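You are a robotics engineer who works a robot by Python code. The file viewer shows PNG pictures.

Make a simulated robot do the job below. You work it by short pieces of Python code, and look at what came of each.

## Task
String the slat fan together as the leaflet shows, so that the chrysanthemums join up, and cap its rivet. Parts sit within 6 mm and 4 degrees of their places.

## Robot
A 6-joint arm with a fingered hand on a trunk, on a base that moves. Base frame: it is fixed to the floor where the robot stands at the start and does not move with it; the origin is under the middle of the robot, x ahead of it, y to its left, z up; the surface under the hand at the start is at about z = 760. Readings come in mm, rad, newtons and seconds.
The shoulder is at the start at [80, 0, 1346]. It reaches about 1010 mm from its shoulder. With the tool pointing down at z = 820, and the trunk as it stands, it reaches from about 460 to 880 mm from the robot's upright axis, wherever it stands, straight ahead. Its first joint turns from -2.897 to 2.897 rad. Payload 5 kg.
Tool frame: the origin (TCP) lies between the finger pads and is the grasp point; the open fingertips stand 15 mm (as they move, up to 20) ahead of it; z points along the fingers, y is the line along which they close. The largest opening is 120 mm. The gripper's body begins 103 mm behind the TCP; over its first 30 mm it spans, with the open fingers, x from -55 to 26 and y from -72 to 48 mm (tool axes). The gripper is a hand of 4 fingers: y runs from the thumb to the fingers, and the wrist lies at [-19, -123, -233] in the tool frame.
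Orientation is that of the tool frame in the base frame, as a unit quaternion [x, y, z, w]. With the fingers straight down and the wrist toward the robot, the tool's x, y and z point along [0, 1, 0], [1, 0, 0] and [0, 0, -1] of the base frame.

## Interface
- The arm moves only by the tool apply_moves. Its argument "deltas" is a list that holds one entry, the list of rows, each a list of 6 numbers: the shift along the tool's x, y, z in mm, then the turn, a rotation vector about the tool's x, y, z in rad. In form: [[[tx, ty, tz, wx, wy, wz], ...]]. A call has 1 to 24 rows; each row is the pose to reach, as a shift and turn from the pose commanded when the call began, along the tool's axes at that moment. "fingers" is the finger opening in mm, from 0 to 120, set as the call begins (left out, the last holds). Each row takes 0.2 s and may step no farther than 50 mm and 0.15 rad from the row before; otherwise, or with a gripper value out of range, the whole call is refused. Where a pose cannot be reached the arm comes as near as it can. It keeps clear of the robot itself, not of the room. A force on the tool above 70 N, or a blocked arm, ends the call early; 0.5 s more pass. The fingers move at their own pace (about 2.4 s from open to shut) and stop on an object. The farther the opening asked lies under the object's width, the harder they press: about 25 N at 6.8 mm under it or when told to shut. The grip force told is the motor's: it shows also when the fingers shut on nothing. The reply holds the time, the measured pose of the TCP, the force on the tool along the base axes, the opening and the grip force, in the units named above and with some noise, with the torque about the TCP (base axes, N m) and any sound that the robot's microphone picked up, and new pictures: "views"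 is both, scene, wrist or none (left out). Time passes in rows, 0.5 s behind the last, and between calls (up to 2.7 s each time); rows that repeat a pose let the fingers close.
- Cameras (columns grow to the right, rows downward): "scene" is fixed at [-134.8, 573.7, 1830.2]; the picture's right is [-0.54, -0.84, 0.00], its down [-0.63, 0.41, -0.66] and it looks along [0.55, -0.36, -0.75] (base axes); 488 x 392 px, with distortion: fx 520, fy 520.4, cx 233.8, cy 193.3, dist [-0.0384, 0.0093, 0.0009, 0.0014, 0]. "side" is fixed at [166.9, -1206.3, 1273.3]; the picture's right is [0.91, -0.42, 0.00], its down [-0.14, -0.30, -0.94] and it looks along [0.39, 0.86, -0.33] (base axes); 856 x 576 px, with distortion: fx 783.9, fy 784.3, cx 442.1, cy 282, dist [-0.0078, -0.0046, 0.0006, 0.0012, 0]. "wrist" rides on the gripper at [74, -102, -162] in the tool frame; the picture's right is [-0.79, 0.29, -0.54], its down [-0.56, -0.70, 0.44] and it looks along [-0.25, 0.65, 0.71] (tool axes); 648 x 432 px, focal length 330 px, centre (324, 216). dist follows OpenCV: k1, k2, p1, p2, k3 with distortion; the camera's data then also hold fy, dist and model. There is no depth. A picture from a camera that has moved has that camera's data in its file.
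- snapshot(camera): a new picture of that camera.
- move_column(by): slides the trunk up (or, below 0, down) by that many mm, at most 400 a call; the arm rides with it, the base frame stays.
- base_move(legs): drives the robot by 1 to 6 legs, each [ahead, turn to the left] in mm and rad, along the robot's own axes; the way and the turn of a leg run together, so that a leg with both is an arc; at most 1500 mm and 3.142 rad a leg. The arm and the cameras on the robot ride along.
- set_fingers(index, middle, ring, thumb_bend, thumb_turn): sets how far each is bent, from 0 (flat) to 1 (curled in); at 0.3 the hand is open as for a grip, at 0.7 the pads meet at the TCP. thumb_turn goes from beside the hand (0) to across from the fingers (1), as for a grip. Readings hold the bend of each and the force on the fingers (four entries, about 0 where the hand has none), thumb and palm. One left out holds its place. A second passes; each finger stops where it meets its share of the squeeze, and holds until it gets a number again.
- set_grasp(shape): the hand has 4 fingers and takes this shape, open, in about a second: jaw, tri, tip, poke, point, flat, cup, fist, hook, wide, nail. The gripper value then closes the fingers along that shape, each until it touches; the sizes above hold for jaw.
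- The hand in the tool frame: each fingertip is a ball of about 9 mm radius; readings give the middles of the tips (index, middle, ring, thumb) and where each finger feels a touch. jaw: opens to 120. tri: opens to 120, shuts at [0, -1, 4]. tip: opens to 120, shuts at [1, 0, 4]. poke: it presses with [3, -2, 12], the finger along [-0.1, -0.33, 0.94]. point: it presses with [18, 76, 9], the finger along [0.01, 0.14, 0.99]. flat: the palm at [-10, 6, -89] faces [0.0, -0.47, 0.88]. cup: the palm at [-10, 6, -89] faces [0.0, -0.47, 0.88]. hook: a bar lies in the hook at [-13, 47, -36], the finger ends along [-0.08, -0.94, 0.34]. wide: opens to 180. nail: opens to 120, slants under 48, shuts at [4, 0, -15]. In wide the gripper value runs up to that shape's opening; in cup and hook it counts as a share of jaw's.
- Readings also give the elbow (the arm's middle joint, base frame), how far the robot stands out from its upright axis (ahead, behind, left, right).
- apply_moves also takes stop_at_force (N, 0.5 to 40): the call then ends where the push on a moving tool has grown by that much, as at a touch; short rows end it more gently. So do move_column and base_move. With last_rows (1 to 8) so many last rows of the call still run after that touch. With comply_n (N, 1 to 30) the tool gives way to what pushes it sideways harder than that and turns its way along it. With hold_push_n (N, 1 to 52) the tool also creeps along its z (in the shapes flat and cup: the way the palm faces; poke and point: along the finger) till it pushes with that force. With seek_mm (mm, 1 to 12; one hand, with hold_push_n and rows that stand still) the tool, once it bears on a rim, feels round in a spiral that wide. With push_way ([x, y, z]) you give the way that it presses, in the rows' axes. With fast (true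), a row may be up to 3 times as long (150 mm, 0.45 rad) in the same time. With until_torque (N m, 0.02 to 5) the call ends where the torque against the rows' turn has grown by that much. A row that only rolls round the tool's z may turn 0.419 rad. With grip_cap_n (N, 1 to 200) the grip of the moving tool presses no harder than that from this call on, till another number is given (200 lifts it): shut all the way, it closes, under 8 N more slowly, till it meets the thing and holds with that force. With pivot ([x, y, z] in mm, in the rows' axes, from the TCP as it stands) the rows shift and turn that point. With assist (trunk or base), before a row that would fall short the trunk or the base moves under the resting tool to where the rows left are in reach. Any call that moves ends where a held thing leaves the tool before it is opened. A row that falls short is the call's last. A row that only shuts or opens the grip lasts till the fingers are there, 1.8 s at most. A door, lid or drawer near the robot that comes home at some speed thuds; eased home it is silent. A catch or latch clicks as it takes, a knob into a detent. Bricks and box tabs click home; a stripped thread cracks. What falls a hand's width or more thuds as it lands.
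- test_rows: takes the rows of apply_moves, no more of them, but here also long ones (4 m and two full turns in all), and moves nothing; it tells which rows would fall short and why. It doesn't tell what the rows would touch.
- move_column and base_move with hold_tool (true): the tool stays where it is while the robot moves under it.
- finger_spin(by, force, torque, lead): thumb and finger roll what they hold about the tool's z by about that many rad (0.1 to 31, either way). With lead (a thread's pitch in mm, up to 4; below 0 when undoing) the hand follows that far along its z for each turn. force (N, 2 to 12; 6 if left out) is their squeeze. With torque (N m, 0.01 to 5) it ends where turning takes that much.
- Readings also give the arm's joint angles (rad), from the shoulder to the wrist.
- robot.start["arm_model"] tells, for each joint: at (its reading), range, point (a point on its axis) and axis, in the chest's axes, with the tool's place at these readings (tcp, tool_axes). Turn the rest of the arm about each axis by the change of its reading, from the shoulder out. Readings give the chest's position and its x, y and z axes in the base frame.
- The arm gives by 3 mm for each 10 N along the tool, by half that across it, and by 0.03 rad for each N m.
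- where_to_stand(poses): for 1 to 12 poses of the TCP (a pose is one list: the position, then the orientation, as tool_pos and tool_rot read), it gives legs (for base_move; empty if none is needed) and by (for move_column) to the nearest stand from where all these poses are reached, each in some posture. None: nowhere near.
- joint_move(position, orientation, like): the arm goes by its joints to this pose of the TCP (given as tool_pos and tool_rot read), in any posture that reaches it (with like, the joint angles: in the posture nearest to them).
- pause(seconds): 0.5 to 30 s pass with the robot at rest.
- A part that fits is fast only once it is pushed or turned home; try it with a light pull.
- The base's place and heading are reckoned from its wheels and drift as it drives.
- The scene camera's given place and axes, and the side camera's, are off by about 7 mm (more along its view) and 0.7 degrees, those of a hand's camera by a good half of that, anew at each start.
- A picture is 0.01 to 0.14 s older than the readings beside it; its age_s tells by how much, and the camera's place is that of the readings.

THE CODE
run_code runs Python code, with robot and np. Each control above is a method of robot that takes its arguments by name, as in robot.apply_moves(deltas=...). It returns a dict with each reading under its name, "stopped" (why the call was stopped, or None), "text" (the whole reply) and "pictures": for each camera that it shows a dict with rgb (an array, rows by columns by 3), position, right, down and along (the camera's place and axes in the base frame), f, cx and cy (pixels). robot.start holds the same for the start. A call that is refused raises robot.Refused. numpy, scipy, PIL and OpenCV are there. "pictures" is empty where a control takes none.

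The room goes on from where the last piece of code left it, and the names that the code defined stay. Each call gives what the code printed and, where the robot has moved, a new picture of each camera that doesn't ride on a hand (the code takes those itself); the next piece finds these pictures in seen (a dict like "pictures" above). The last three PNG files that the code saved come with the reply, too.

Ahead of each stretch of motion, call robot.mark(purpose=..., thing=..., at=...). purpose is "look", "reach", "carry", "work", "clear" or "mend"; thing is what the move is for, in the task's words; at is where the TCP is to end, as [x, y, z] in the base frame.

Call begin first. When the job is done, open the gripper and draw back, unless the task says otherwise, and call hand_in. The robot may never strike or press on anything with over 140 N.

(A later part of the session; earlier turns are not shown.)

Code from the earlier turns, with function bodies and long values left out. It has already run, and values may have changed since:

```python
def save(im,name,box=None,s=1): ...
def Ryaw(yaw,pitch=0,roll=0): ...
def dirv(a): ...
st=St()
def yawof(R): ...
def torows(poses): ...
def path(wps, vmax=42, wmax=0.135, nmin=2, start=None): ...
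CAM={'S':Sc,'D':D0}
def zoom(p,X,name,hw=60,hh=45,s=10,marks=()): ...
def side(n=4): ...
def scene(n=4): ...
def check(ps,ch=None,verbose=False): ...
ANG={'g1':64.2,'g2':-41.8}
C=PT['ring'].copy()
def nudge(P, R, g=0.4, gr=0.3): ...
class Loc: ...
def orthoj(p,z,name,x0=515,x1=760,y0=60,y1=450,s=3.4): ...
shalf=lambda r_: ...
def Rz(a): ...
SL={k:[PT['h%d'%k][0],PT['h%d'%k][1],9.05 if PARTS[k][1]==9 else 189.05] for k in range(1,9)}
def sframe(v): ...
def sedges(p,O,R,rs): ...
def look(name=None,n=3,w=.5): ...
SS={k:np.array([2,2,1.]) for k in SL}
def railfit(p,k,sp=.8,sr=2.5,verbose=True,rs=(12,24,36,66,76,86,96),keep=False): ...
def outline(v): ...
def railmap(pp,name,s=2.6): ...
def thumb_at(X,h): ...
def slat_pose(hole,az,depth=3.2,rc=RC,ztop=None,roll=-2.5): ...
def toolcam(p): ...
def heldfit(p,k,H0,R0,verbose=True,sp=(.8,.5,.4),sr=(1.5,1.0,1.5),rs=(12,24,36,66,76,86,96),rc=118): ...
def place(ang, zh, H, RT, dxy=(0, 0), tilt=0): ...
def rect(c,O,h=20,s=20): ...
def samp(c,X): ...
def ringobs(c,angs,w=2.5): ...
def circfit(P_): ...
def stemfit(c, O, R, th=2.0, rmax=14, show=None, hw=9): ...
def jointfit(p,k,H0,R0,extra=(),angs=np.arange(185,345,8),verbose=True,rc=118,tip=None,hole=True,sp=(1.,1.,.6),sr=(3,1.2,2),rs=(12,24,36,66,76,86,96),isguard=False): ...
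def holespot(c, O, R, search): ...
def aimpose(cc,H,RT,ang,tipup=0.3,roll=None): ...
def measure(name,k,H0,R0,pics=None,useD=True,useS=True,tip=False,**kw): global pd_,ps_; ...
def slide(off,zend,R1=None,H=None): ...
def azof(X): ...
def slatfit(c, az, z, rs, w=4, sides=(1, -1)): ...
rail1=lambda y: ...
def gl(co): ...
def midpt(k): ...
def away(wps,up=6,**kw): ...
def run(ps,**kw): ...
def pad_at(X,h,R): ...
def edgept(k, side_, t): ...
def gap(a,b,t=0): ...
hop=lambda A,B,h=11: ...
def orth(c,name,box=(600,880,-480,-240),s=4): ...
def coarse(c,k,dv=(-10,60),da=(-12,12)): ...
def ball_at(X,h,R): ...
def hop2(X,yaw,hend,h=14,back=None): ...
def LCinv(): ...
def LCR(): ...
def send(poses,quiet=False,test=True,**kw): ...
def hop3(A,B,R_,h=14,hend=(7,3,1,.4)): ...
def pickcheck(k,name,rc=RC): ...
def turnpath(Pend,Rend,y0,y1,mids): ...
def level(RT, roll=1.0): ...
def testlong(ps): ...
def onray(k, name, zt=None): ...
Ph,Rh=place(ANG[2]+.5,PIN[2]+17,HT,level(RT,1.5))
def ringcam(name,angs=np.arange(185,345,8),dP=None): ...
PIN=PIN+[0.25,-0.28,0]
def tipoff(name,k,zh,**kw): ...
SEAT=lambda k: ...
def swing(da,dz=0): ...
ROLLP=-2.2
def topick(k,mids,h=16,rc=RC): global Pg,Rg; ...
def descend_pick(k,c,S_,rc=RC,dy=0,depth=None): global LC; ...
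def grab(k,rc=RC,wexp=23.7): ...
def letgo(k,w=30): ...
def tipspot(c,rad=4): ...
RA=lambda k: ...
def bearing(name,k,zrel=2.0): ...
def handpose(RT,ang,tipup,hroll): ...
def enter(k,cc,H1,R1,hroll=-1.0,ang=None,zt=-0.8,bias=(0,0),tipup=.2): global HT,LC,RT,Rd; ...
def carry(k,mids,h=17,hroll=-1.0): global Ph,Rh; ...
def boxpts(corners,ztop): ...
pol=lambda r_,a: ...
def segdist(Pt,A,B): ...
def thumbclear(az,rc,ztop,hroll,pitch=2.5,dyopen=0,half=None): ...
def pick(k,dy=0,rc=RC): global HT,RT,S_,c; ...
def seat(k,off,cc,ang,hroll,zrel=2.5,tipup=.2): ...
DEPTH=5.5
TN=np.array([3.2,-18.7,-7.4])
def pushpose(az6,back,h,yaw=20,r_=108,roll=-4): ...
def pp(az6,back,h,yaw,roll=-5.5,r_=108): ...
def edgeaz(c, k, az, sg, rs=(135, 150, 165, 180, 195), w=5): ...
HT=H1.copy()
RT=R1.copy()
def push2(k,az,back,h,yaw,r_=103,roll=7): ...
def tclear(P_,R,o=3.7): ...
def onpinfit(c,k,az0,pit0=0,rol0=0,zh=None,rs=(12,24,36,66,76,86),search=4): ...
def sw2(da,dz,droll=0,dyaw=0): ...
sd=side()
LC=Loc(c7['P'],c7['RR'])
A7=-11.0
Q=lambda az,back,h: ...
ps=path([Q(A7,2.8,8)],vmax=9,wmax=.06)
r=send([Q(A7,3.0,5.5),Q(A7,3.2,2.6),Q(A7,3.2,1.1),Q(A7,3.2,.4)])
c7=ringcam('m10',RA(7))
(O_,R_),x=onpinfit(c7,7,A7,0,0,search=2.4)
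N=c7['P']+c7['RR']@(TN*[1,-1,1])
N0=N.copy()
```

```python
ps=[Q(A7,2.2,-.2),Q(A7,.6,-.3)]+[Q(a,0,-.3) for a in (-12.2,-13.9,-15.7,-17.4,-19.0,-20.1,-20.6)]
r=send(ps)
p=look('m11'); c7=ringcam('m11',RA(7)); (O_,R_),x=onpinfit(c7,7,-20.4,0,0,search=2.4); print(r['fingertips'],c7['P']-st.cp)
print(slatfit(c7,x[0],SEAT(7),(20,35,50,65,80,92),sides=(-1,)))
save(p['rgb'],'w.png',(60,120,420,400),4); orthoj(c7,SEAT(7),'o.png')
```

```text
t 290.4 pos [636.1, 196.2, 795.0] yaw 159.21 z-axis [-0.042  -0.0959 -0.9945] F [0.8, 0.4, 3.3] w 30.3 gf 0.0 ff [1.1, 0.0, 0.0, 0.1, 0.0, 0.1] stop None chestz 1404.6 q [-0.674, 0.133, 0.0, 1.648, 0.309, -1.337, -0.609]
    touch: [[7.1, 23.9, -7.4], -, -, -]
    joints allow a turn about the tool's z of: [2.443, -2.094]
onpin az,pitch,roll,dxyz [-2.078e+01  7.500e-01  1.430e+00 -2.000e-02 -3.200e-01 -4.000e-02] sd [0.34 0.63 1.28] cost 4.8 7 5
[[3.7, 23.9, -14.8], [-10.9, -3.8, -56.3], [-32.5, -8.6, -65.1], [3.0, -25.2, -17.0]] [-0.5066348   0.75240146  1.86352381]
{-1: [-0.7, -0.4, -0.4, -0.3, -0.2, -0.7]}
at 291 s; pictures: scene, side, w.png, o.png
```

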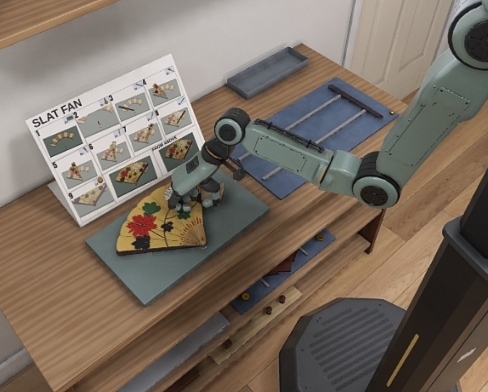

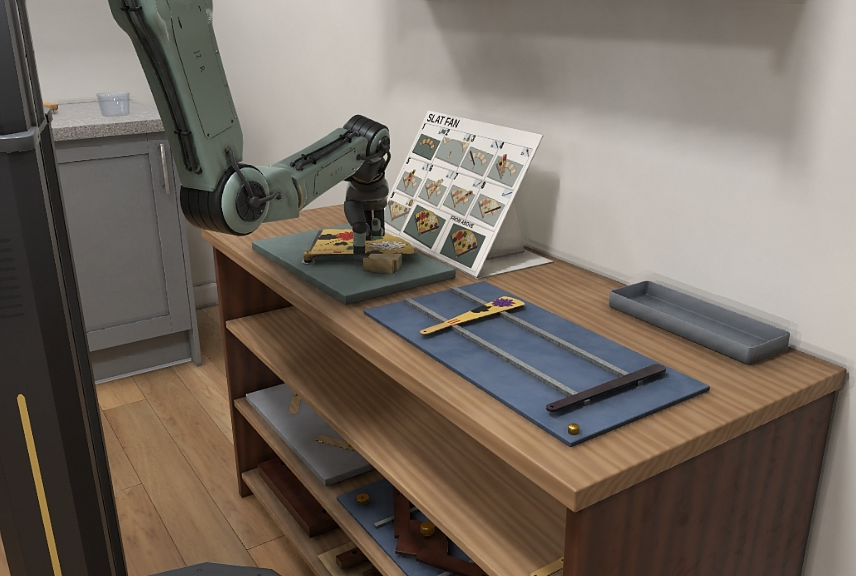

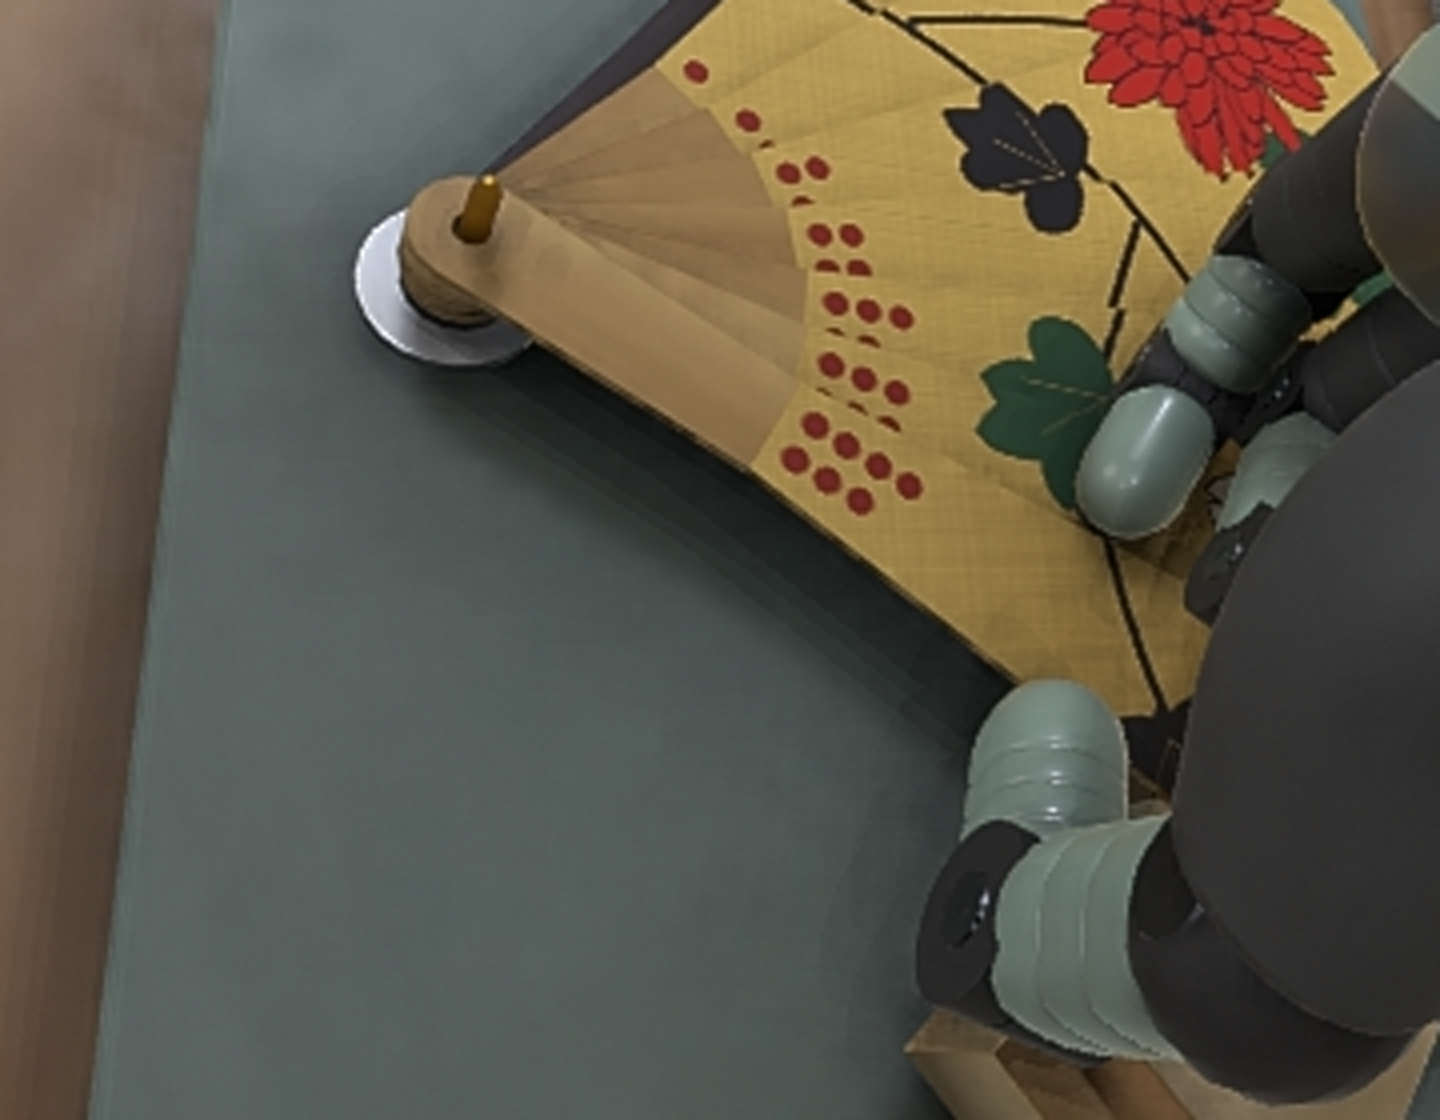

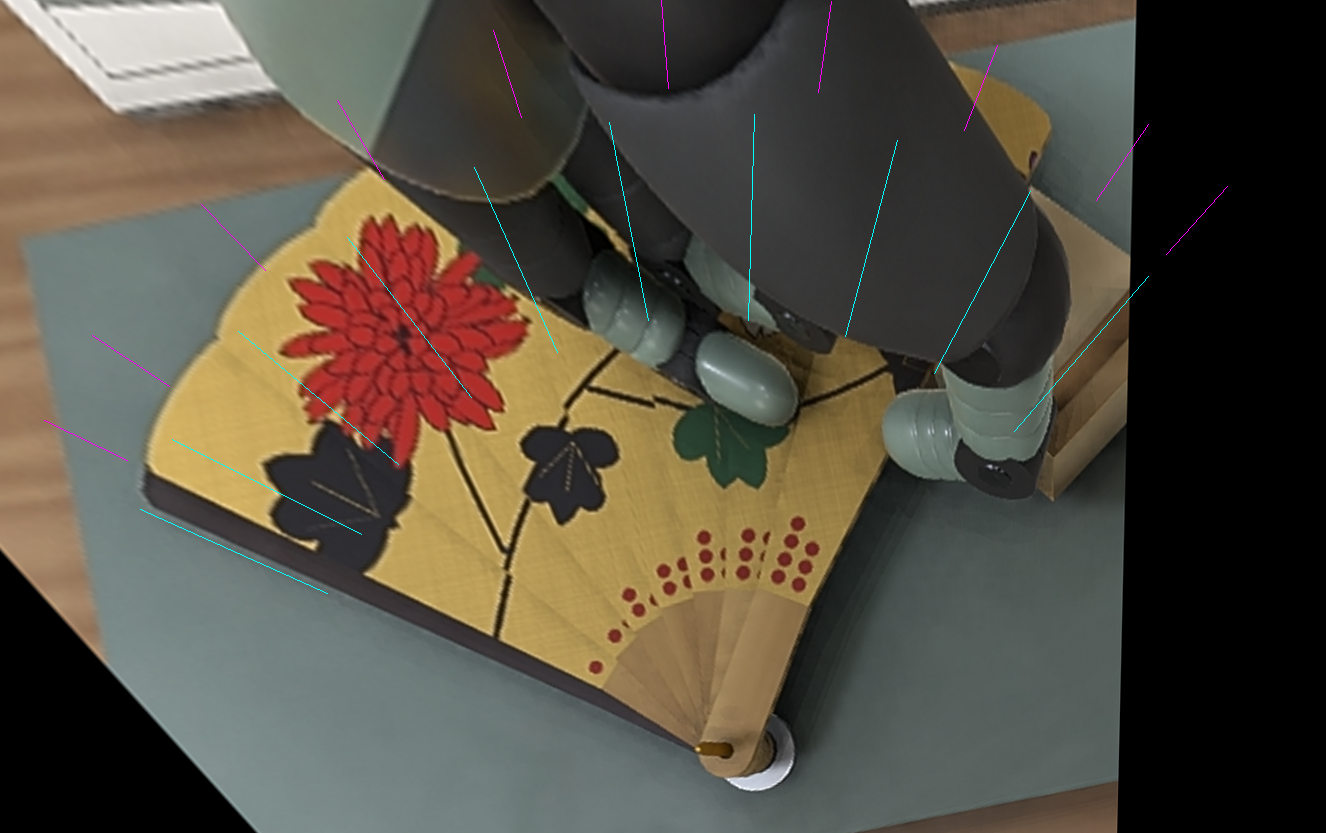

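```python
s0=Q(-20.6,1.6,1.3); s1=Q(-20.6,2.2,9)
RC8=112
O,R=sframe(SL[8]); Pg,Rg=slat_pose(O,SL[8][2],DEPTH,RC8,roll=ROLLP); print(Pg,yawof(Rg),SL[8],SS[8])
for yw,ro in ((172,0),(172,-4),(168,-7)):
    wps=[(s1[0]+[4,-8,24],Ryaw(161,0,3)),(np.array([680,50,834.]),Ryaw(yw,0,ro)),(Pg+[-4,24,38],Ryaw(193,0,-2.2)),(Pg+[0,0,14],Rg)]
    ps=[s0,s1]+path(wps,start=s1,vmax=46,wmax=.143); print(yw,ro,len(ps),end=' '); o=check(ps); print(robot.test_rows(deltas=[torows(ps[:24])])['text'][:260])
```

```text
[ 720.08555659 -138.98901286  766.59305358] -163.47600761978717 [np.float64(613.652206915952), np.float64(-170.50005685544653), np.float64(16.523992380212793)] [0.4        0.48100144 0.22563703]
172 0 12 max err 0.0 qmin [-0.68  0.11  1.22  0.3  -1.92 -1.96] qmax [ 0.15  0.37  1.77  0.69 -1.33 -0.6 ]
every row is in reach
fingertips at the last pose, as now bent (base frame): [[710.0, -118.0, 798.0], [733.0, -142.0, 837.0], [755.0, -141.0, 847.0], [725.0, -165.0, 798.0]]
172 -4 12 max err 0.0 qmin [-0.68  0.09  1.22  0.3  -1.92 -1.96] qmax [ 0.15  0.37  1.77  0.72 -1.33 -0.6 ]
every row is in reach
fingertips at the last pose, as now bent (base frame): [[710.0, -118.0, 798.0], [733.0, -142.0, 837.0], [755.0, -141.0, 847.0], [725.0, -165.0, 798.0]]
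168 -7 12 max err 0.0 qmin [-0.68  0.07  1.22  0.3  -1.92 -1.96] qmax [ 0.15  0.37  1.78  0.75 -1.33 -0.6 ]
every row is in reach
fingertips at the last pose, as now bent (base frame): [[710.0, -118.0, 798.0], [733.0, -142.0, 837.0], [755.0, -141.0, 847.0], [725.0, -165.0, 798.0]]
at 292 s; pictures: scene, side
```

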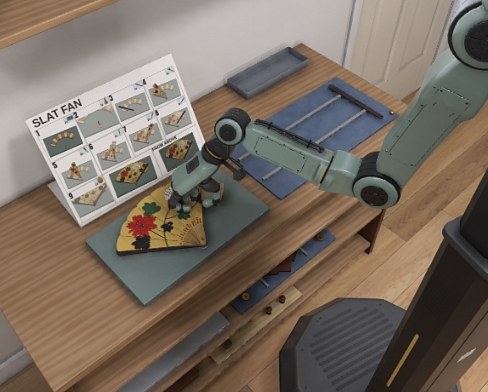

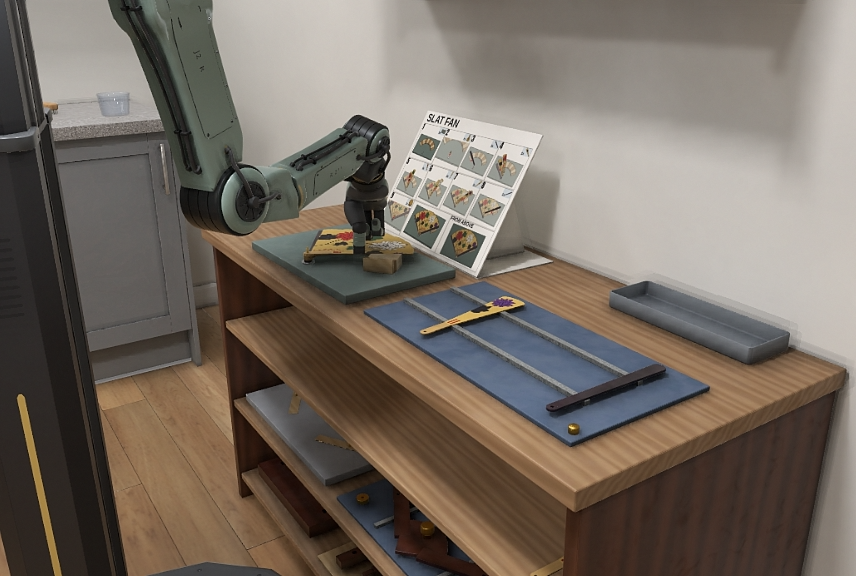

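```python
wps=[(s1[0]+[4,-8,24],Ryaw(161,0,3)),(np.array([680,50,834.]),Ryaw(174,0,0)),(Pg+[-4,24,38],Ryaw(193,0,-2.2)),(Pg+[0,0,14],Rg)]
ps=[s0,s1]+path(wps,start=s1,vmax=46,wmax=.143); o=check(ps)
robot.mark(purpose='reach',thing='slat 8',at=Pg.tolist())
r=run(ps)
p=look('s8a'); save(p['rgb'],'w.png',None,2); print(coarse(p,8,dv=(-12,12),da=(-6,6)),SL[8])
c,S_=railfit(CAM['s8a'],8,keep=True)
zoom(seen['scene'] if False else scene(),C+100*dirv(10),'z.png',70,55,9);
```

```text
max err 0.0 qmin [-0.68  0.11  1.22  0.3  -1.92 -1.96] qmax [ 0.15  0.37  1.76  0.69 -1.33 -0.6 ]
t 294.8 pos [720.6, -141.1, 781.4] yaw -163.56 z-axis [-0.0162  0.0421 -0.999 ] F [0.4, 0.3, -0.1] w 29.9 gf 0.1 ff [0.0, 0.0, 0.1, 0.0, 0.0, 0.0] stop None chestz 1404.6 q [0.148, 0.379, 0.0, 1.21, 0.627, -1.901, -1.963]
    joints allow a turn about the tool's z of: [3.84, -0.349]
slat 8 shift 0.6 turn 0.0 score 0.58
[np.float64(613.7465847115768), np.float64(-171.09258772526934), np.float64(16.523992380212796)] [np.float64(613.652206915952), np.float64(-170.50005685544653), np.float64(16.523992380212793)]
railfit d [-0.31  0.47 -1.16 -0.55 -0.92 -0.62] sd [0.37 0.49 0.37] cost 6.3 obs {8: 9} edges 11 slat [ 613.73 -170.67   16.53] [ 0.08 -0.17  0.01] P-cmd [ 0.7 -0.2 -0.7] [ 0.18  0.13 -0.09]
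z.png box (107, 165) s 9
at 295 s; pictures: scene, side, w.png, z.png
```

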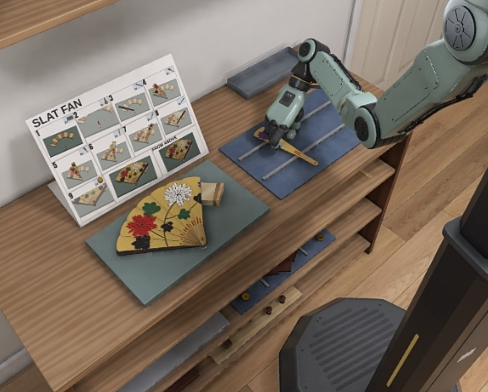

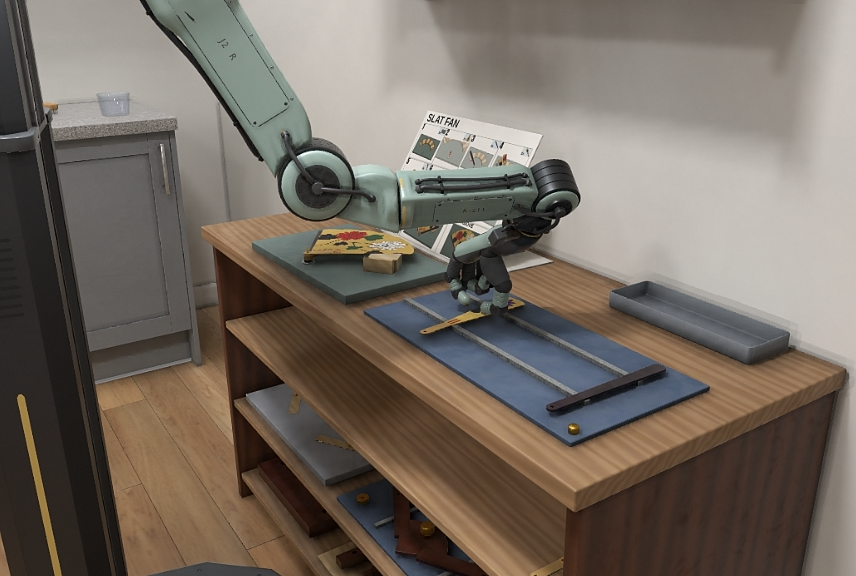

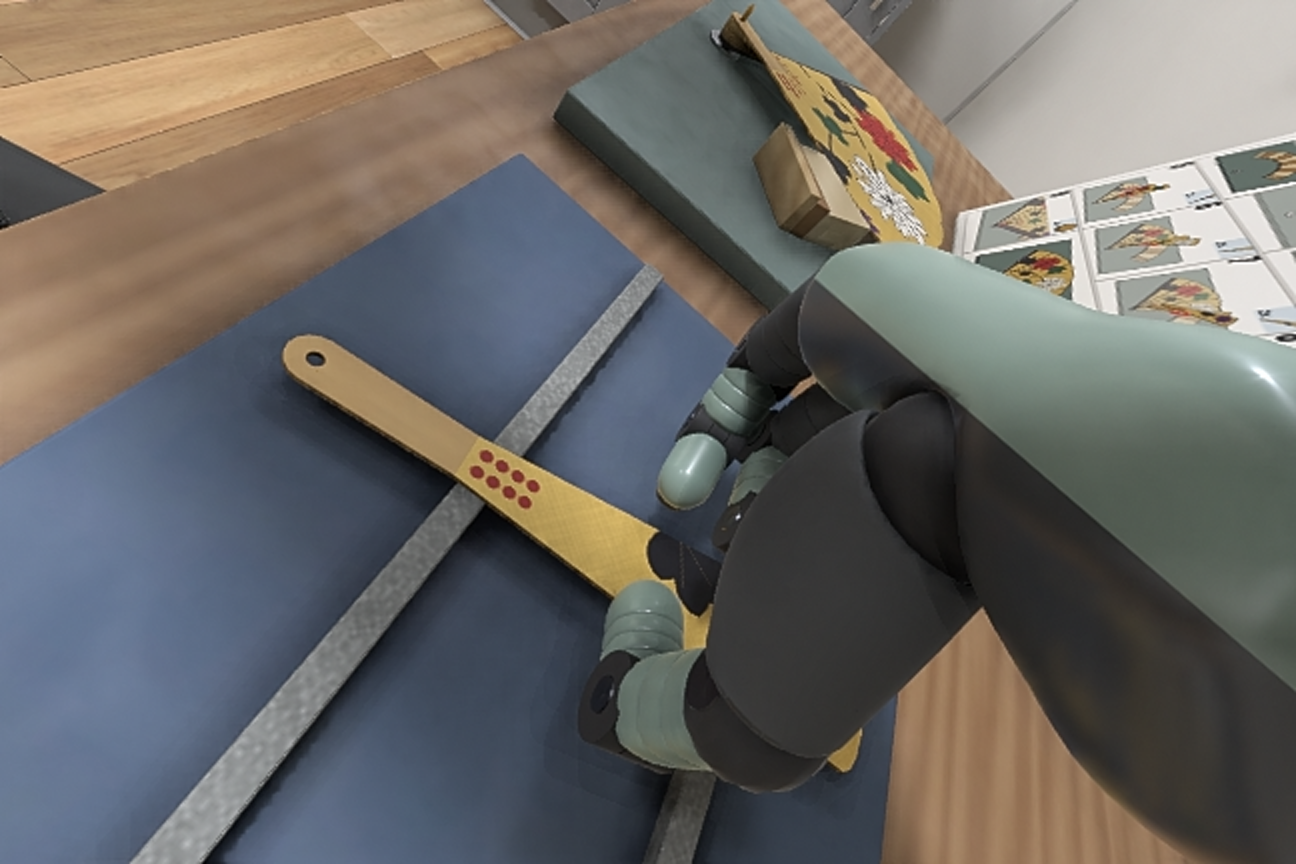

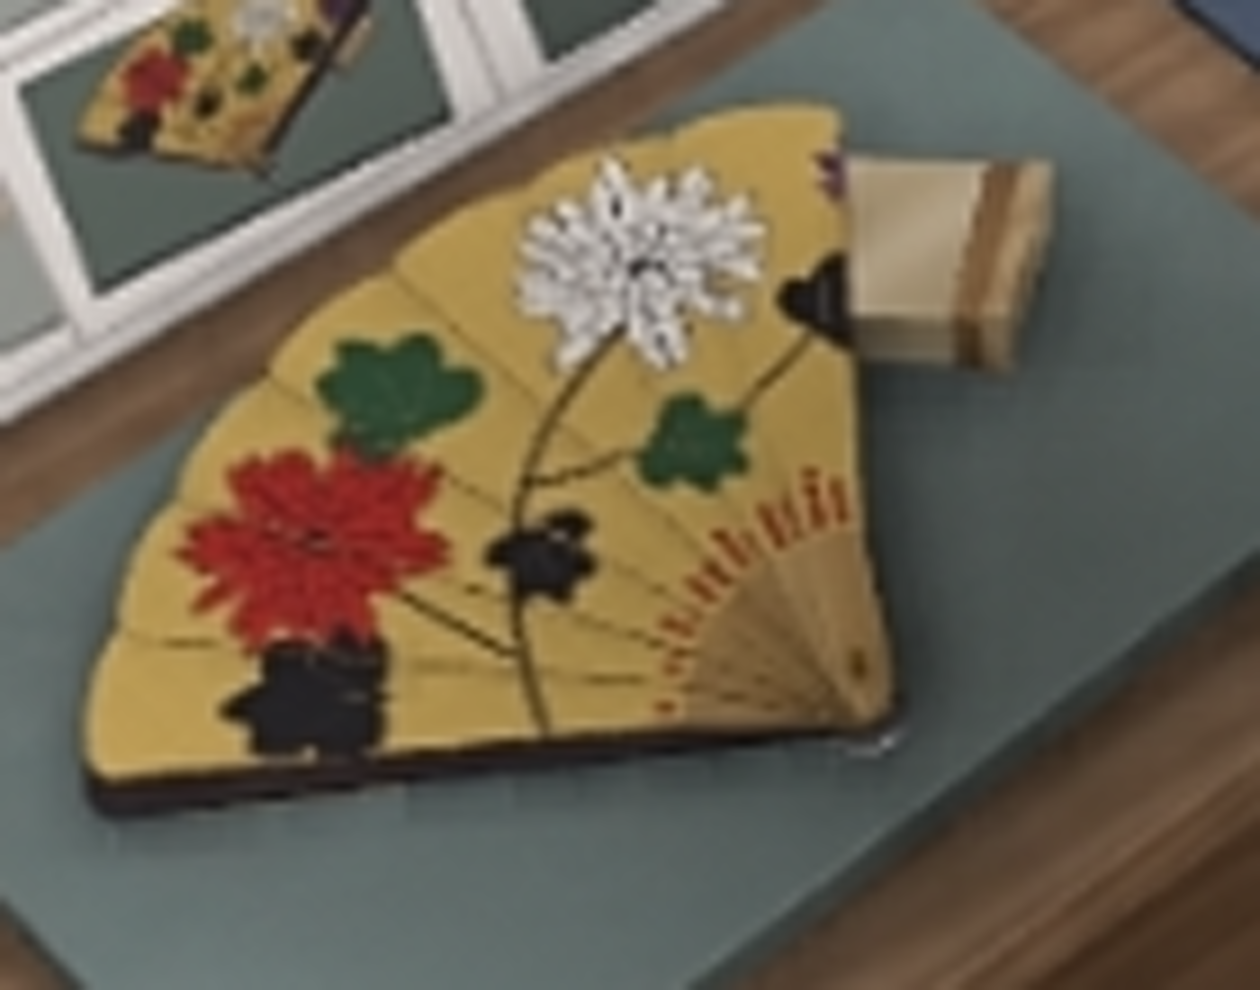

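```python
DEPTH=5.9
ok=pick(8,0,RC8); print(ok)
```

```text
t 296.1 pos [719.5, -140.8, 767.9] yaw -163.68 z-axis [-0.0071  0.0353 -0.9994] F [-0.3, -0.1, 0.2] w 29.9 gf 0.1 ff [0.0, 0.0, 0.0, 0.0, 0.0, 0.0] stop None chestz 1404.6 q [0.147, 0.372, 0.0, 1.183, 0.614, -1.866, -1.986]
    joints allow a turn about the tool's z of: [3.84, -0.524]
railfit d [-0.45  0.33 -1.37 -0.75 -1.27 -0.27] sd [0.37 0.44 0.33] cost 7.1 obs {8: 9} edges 11 slat [ 613.84 -170.76   16.52] [ 0.11 -0.09 -0.01] P-cmd [-0.7 -0.  -0.1] [-0.04 -0.21 -0.16]
slat top at grip in tool [ -2.01   0.06 -12.01] [3.7, 23.9, -14.8] [3.0, -25.2, -17.0]
t 297.2 pos [720.2, -139.4, 769.5] yaw -163.68 z-axis [-0.0068  0.0334 -0.9994] F [0.1, -0.5, 2.3] w 23.6 gf 5.0 ff [4.8, 0.1, 0.1, 0.0, 4.9, 0.1] stop None chestz 1404.6 q [0.145, 0.372, 0.0, 1.187, 0.614, -1.868, -1.984]
    mean force: [-0.15, 0.08, 0.9]
    touch: [[1.1, 15.2, -8.4], -, -, [2.2, -15.1, -10.1]]
    joints allow a turn about the tool's z of: [3.84, -0.524]
t 298.7 pos [719.5, -140.3, 796.1] yaw -163.68 z-axis [-0.0068  0.0334 -0.9994] F [-0.4, -0.8, -0.1] w 22.2 gf 4.7 ff [6.5, 0.0, 0.1, 0.1, 6.3, 0.1] stop None chestz 1404.6 q [0.147, 0.365, 0.0, 1.279, 0.632, -1.936, -1.934]
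    touch: [[2.1, 13.8, -8.8], -, -, [4.8, -16.3, -8.0]]
    joints allow a turn about the tool's z of: [3.665, -0.175]
heldfit [ 0.7  -0.08  0.28  1.69  2.03  2.53] cost 23.4 n 9 12 hole [109.72  -5.67 -13.77] px [159.4  172.01]
True
at 299 s; pictures: scene, side, w.png
```

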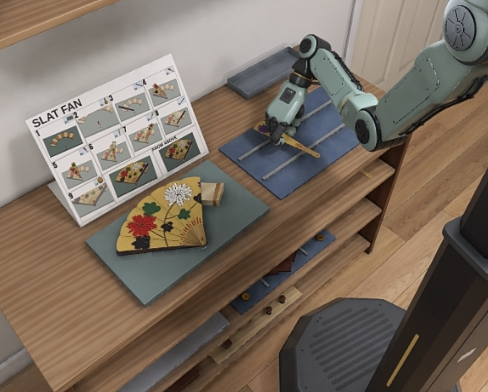

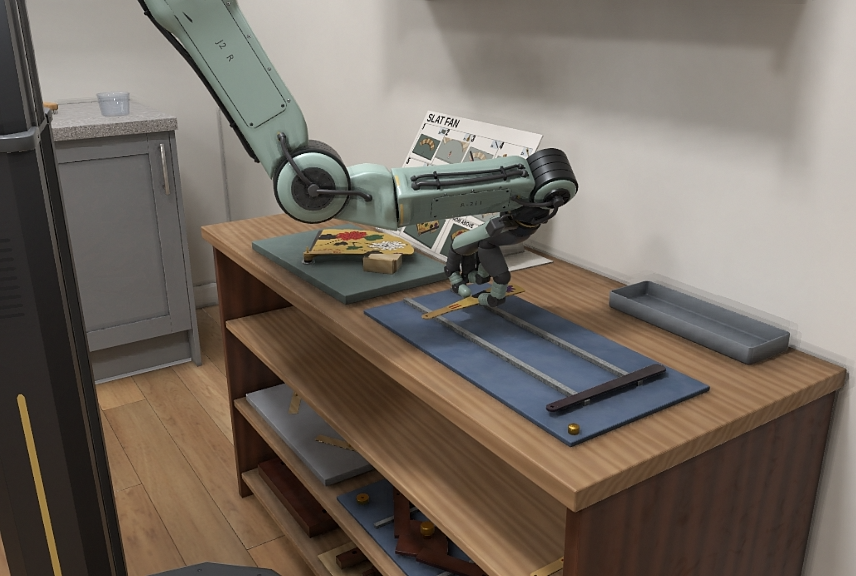

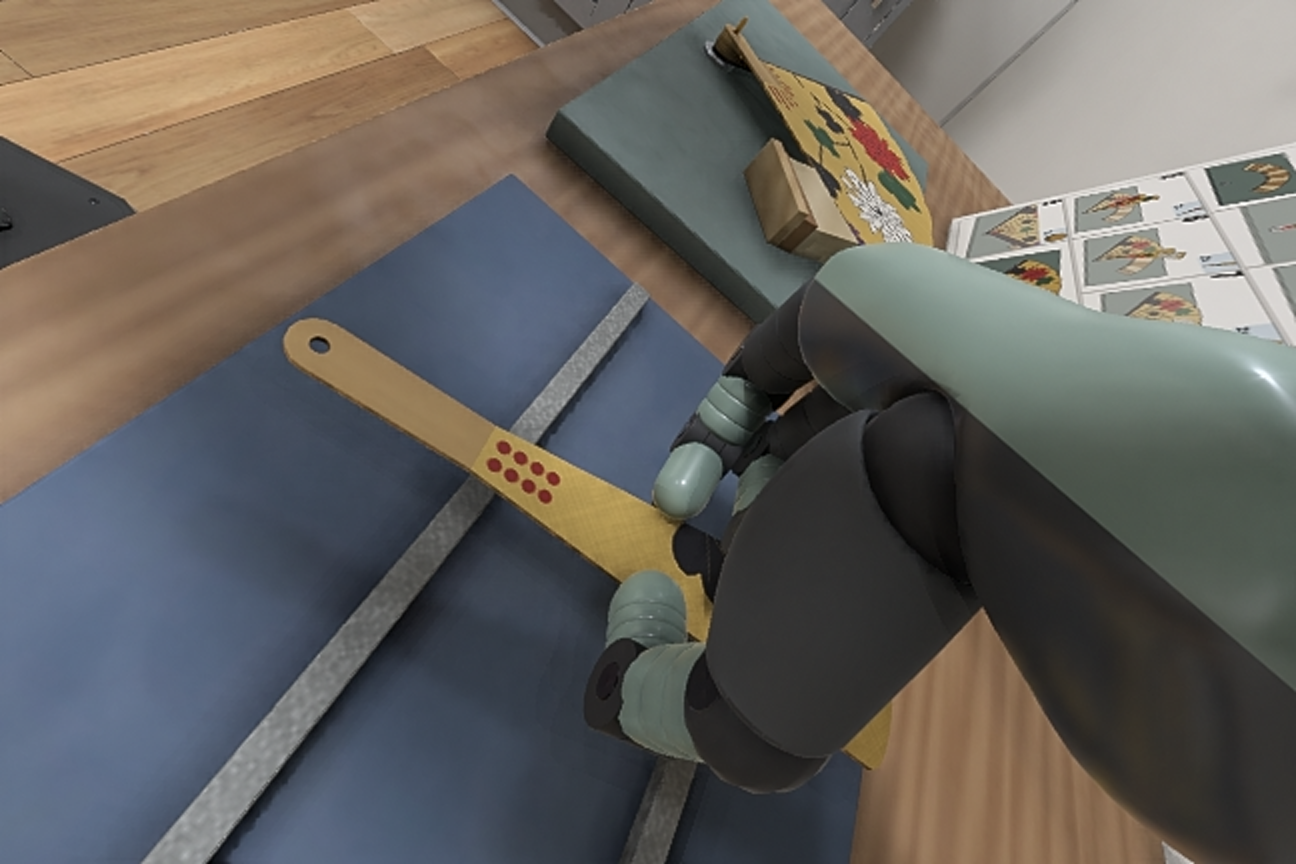

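```python
ps=carry(8,lambda P_,y_:[(708,-100,822,188,0,-5),(668,40,842,164,0,-3),(P_[0]+8,P_[1]-45,P_[2]+16,y_+4,0,-.5)],hroll=0,h=15)
print(Ph.round(1),yawof(Rh))
o=check(ps); assert o[:,6].max()<.1 and o[:,4].min()>-1.98
r=run(ps)
cc,H1,R1=measure('s8e',8,HT,RT,tip=True,angs=RA(8),rc=RC8,rs=(12,24,36,66,76,86),useS=False)
```

```text
rows 10
max err 0.0 qmin [-0.69 -0.02  1.33  0.17 -1.94 -1.86] qmax [ 0.14  0.34  1.91  0.75 -1.22 -0.35]
[633.  177.2 820.4] 144.34476914662798
max err 0.0 qmin [-0.69 -0.02  1.33  0.17 -1.94 -1.86] qmax [ 0.14  0.34  1.91  0.75 -1.22 -0.35]
t 301.2 pos [634.0, 177.1, 820.5] yaw 144.37 z-axis [ 0.0421 -0.0324 -0.9986] F [0.3, 0.3, 0.0] w 22.2 gf 4.8 ff [7.7, 0.0, 0.1, 0.0, 7.5, 0.0] stop None chestz 1404.6 q [-0.702, 0.0, 0.0, 1.852, 0.159, -1.225, -0.342]
    touch: [[0.3, 14.0, -8.2], -, -, [4.4, -15.0, -9.0]]
    joints allow a turn about the tool's z of: [2.094, -1.745]
no tip 128.0
joint [ 0.14 -0.13  0.1  -1.11  0.02 -0.08 -0.7   0.65  0.23  0.28  0.35 -0.15] cost 8.6 n 9 2 18
  hole in tool [109.58  -5.64 -13.92] hole-PIN [ 0.07  1.63 15.04] az -33.23 pitch(tip up) 0.95 roll(left up) 0.46 P-cmd [-0.09  1.59  0.23] extra res []
   side [ 4.000e-02  5.100e-01  1.060e+00  9.408e+01 -9.230e+00] 3.2
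   scene [  -1.4     7.3     6.31  516.64 -143.72] 5.7
joint [ 0.14 -0.17  0.19 -1.12 -0.12 -0.15 -0.65  1.04 -0.61  0.13 -0.14 -0.38] cost 9.3 n 9 2 18
  hole in tool [109.59  -5.54 -13.73] hole-PIN [ 0.19  2.13 13.97] az -33.32 pitch(tip up) 1.12 roll(left up) 0.45 P-cmd [-0.04  1.98 -0.6 ] extra res [[-0.02, -0.07]]
at 301 s; pictures: scene, side, z.png
```

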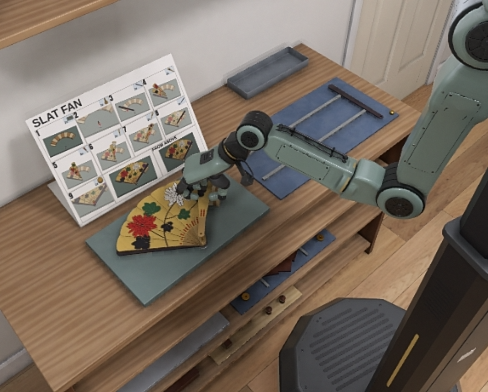

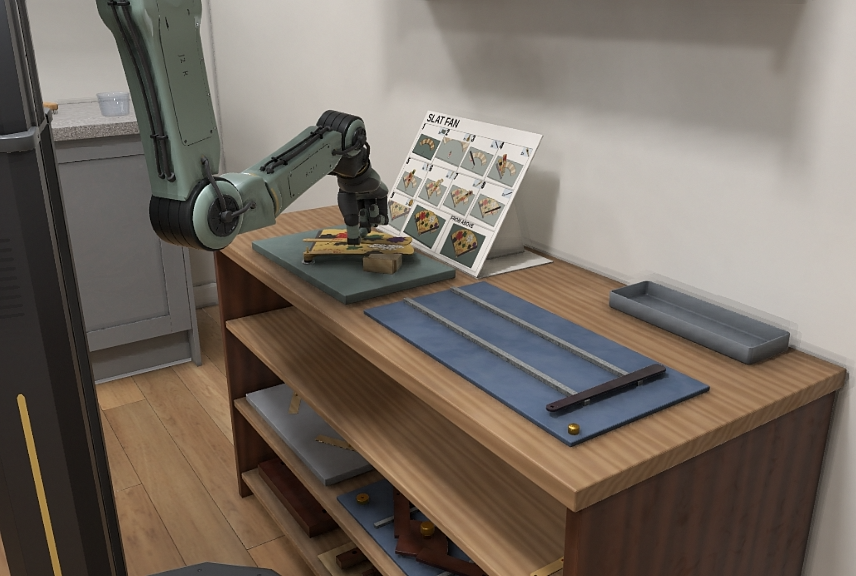

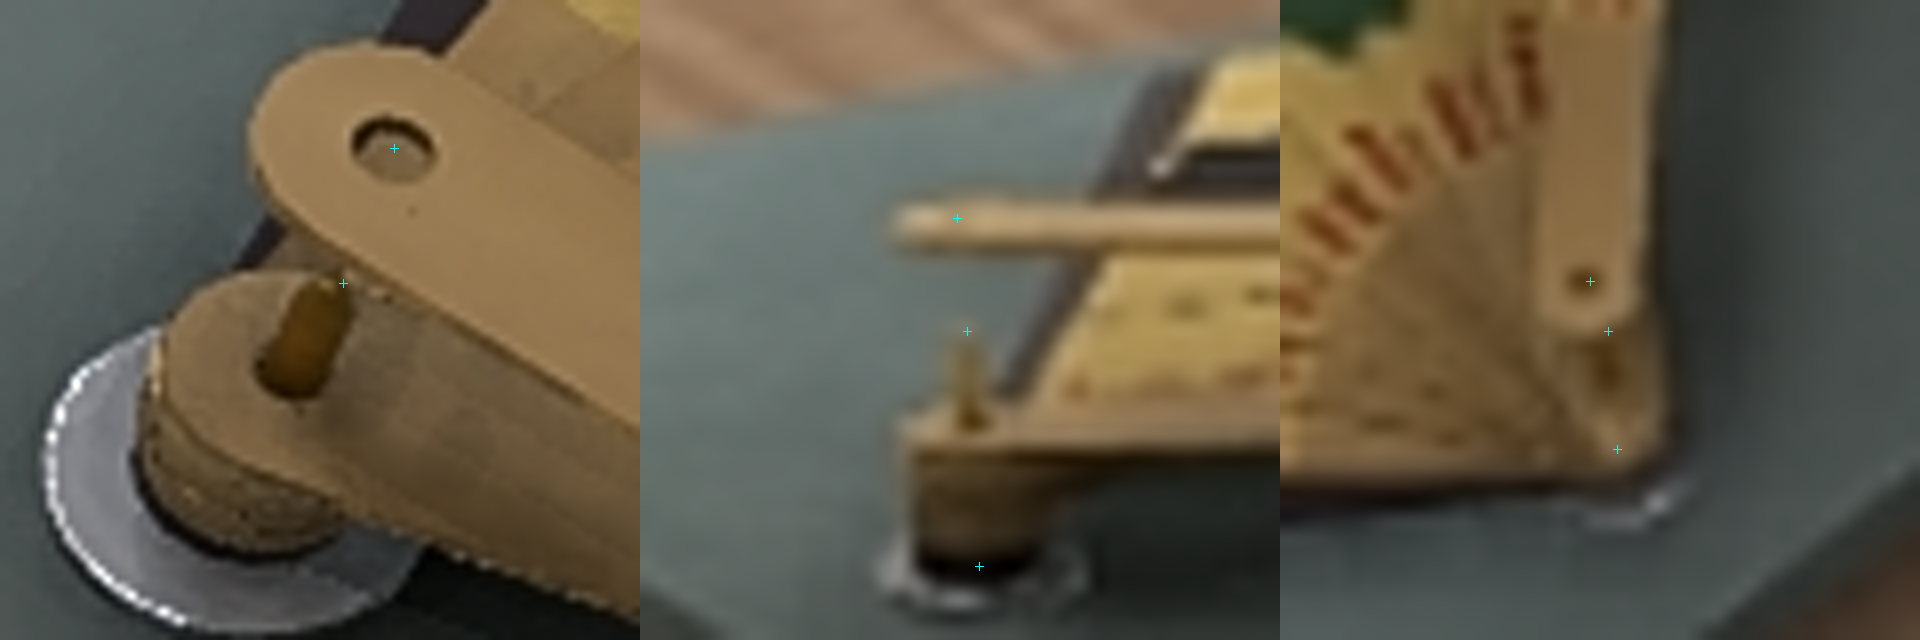

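```python
r=enter(8,cc,H1,R1,hroll=0,bias=-.5*dirv(ANG[8])[:2],zt=-.6,ang=ANG[8]+.9)
p=look('s8f')
cc0,H0_,R0_=jointfit(CAM['s8f'],8,HT,RT,angs=RA(8),rc=RC8,rs=(12,24,36,66,76,86))
zoom(p,PIN,'z.png',32,26,22);
```

```text
t 302.4 pos [632.2, 174.5, 804.8] yaw 144.36 z-axis [ 0.0249 -0.0206 -0.9995] F [0.4, -0.3, -0.6] w 21.6 gf 4.9 ff [7.9, 0.1, 0.0, 0.1, 8.4, 0.1] stop None chestz 1404.6 q [-0.686, -0.01, 0.0, 1.812, 0.187, -1.183, -0.361]
    touch: [[1.0, 14.3, -7.2], -, -, [4.3, -15.4, -7.5]]
    joints allow a turn about the tool's z of: [2.094, -1.92]
joint [-0.15 -0.25 -0.06  0.78 -0.   -0.63 -0.96  0.51  0.21  0.21  0.31  0.05] cost 6.5 n 9 2 18
  hole in tool [109.78  -4.57 -13.69] hole-PIN [-0.72 -0.15  1.16] az -33.91 pitch(tip up) 0.00 roll(left up) 1.28 P-cmd [-0.75 -0.69  1.26] extra res []
z.png box (128, 144) s 22
at 302 s; pictures: scene, side, z.png
```

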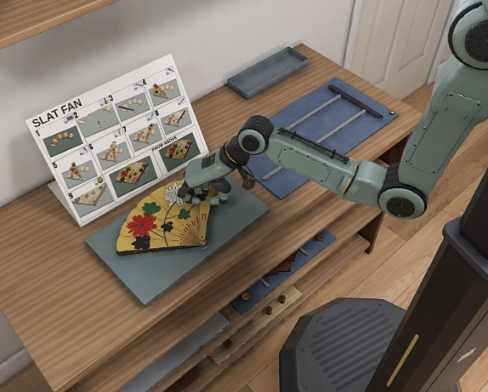

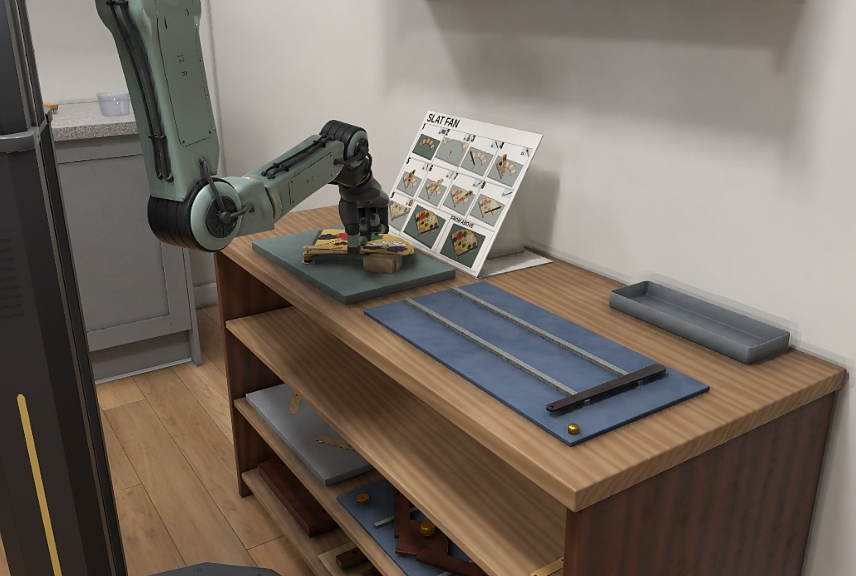

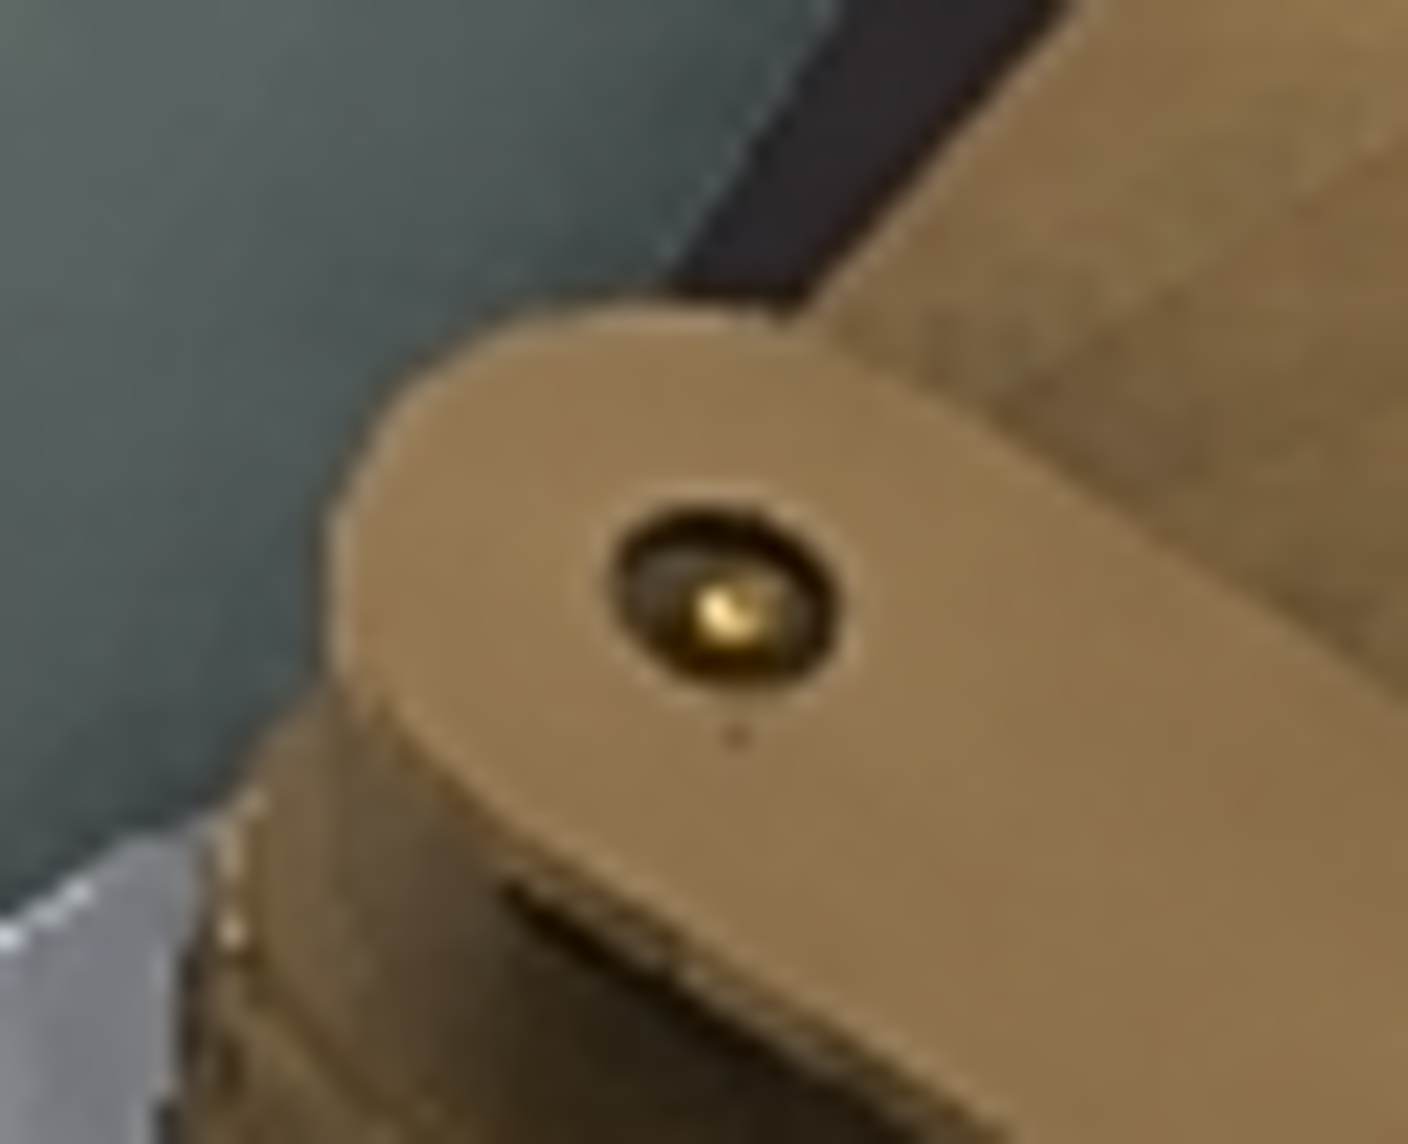

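```python
HT=H0_.copy(); RT=R0_.copy(); cc=cc0
off=np.array([-.2,0,.4]); Rn=handpose(RT,ANG[8]+1.0,.2,0.3); R1_=Rn@cc['RR'].T@st.cR
ps=slide(off,SEAT(8)+2.4,R1_,HT); print([(q[0]-st.cp).round(1).tolist() for q in ps]); print(tclear(ps[-1][0],ps[-1][1],3.7))
r=send(ps)
robot.mark(purpose='clear',thing='slat 8',at=(st.cp+[0,0,28]).tolist())
r=send([(st.cp,st.cR)],fingers=30)
p=look('s8k'); c8=ringcam('s8k',RA(8)); (O_,R_),x=onpinfit(c8,8,ANG[8]+1,0,0,search=2.4); print(r['fingertips'],c8['P']-st.cp)
print(slatfit(c8,x[0],SEAT(8),(20,35,50,65,80,92),sides=(-1,)))
save(p['rgb'],'w.png',(60,120,420,400),4); orthoj(c8,SEAT(8),'o.png')
sd=side(); zoom(sd,PIN+120*dirv(-25)-[0,0,12],'z.png',75,32,10);
```

```text
[[0.3, 0.2, -0.9], [0.6, 0.6, -3.3], [0.9, 1.1, -6.3], [0.9, 1.1, -8.1], [0.9, 1.1, -8.8]]
{'stop': 4.9, 's9': 8.8, 's8': 11.4}
t 303.6 pos [634.2, 176.2, 795.5] yaw 144.95 z-axis [ 0.0295 -0.0261 -0.9992] F [-0.6, -0.2, 0.0] w 21.2 gf 5.0 ff [5.9, 0.0, 0.0, 0.0, 6.2, 0.0] stop None chestz 1404.6 q [-0.688, -0.003, 0.0, 1.782, 0.187, -1.168, -0.374]
    touch: [[0.6, 12.7, -8.8], -, -, [6.2, -15.6, -7.4]]
    joints allow a turn about the tool's z of: [2.269, -2.094]
t 304.5 pos [634.1, 176.2, 795.6] yaw 144.84 z-axis [ 0.027  -0.0274 -0.9993] F [0.1, 0.1, 0.3] w 29.1 gf 0.0 ff [0.1, 0.0, 0.1, 0.0, 0.0, 0.0] stop None chestz 1404.5 q [-0.688, -0.003, 0.0, 1.784, 0.185, -1.166, -0.374]
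    mean force: [0.09, 0.02, 0.28]
    joints allow a turn about the tool's z of: [2.269, -2.094]
onpin az,pitch,roll,dxyz [-33.27   0.4    1.46  -0.05  -0.42  -0.22] sd [0.34 0.52 0.99] cost 8.2 8 5
[[3.8, 24.0, -14.9], [-11.4, -4.9, -55.9], [-33.2, -8.3, -65.6], [2.2, -25.2, -16.6]] [-0.55828369 -0.50692154  0.61634055]
{-1: [-0.7, -1.7, -0.6, -0.5, -0.5, -0.3]}
z.png box (293, 220) s 10
at 305 s; pictures: scene, side, w.png, o.png, z.png
```

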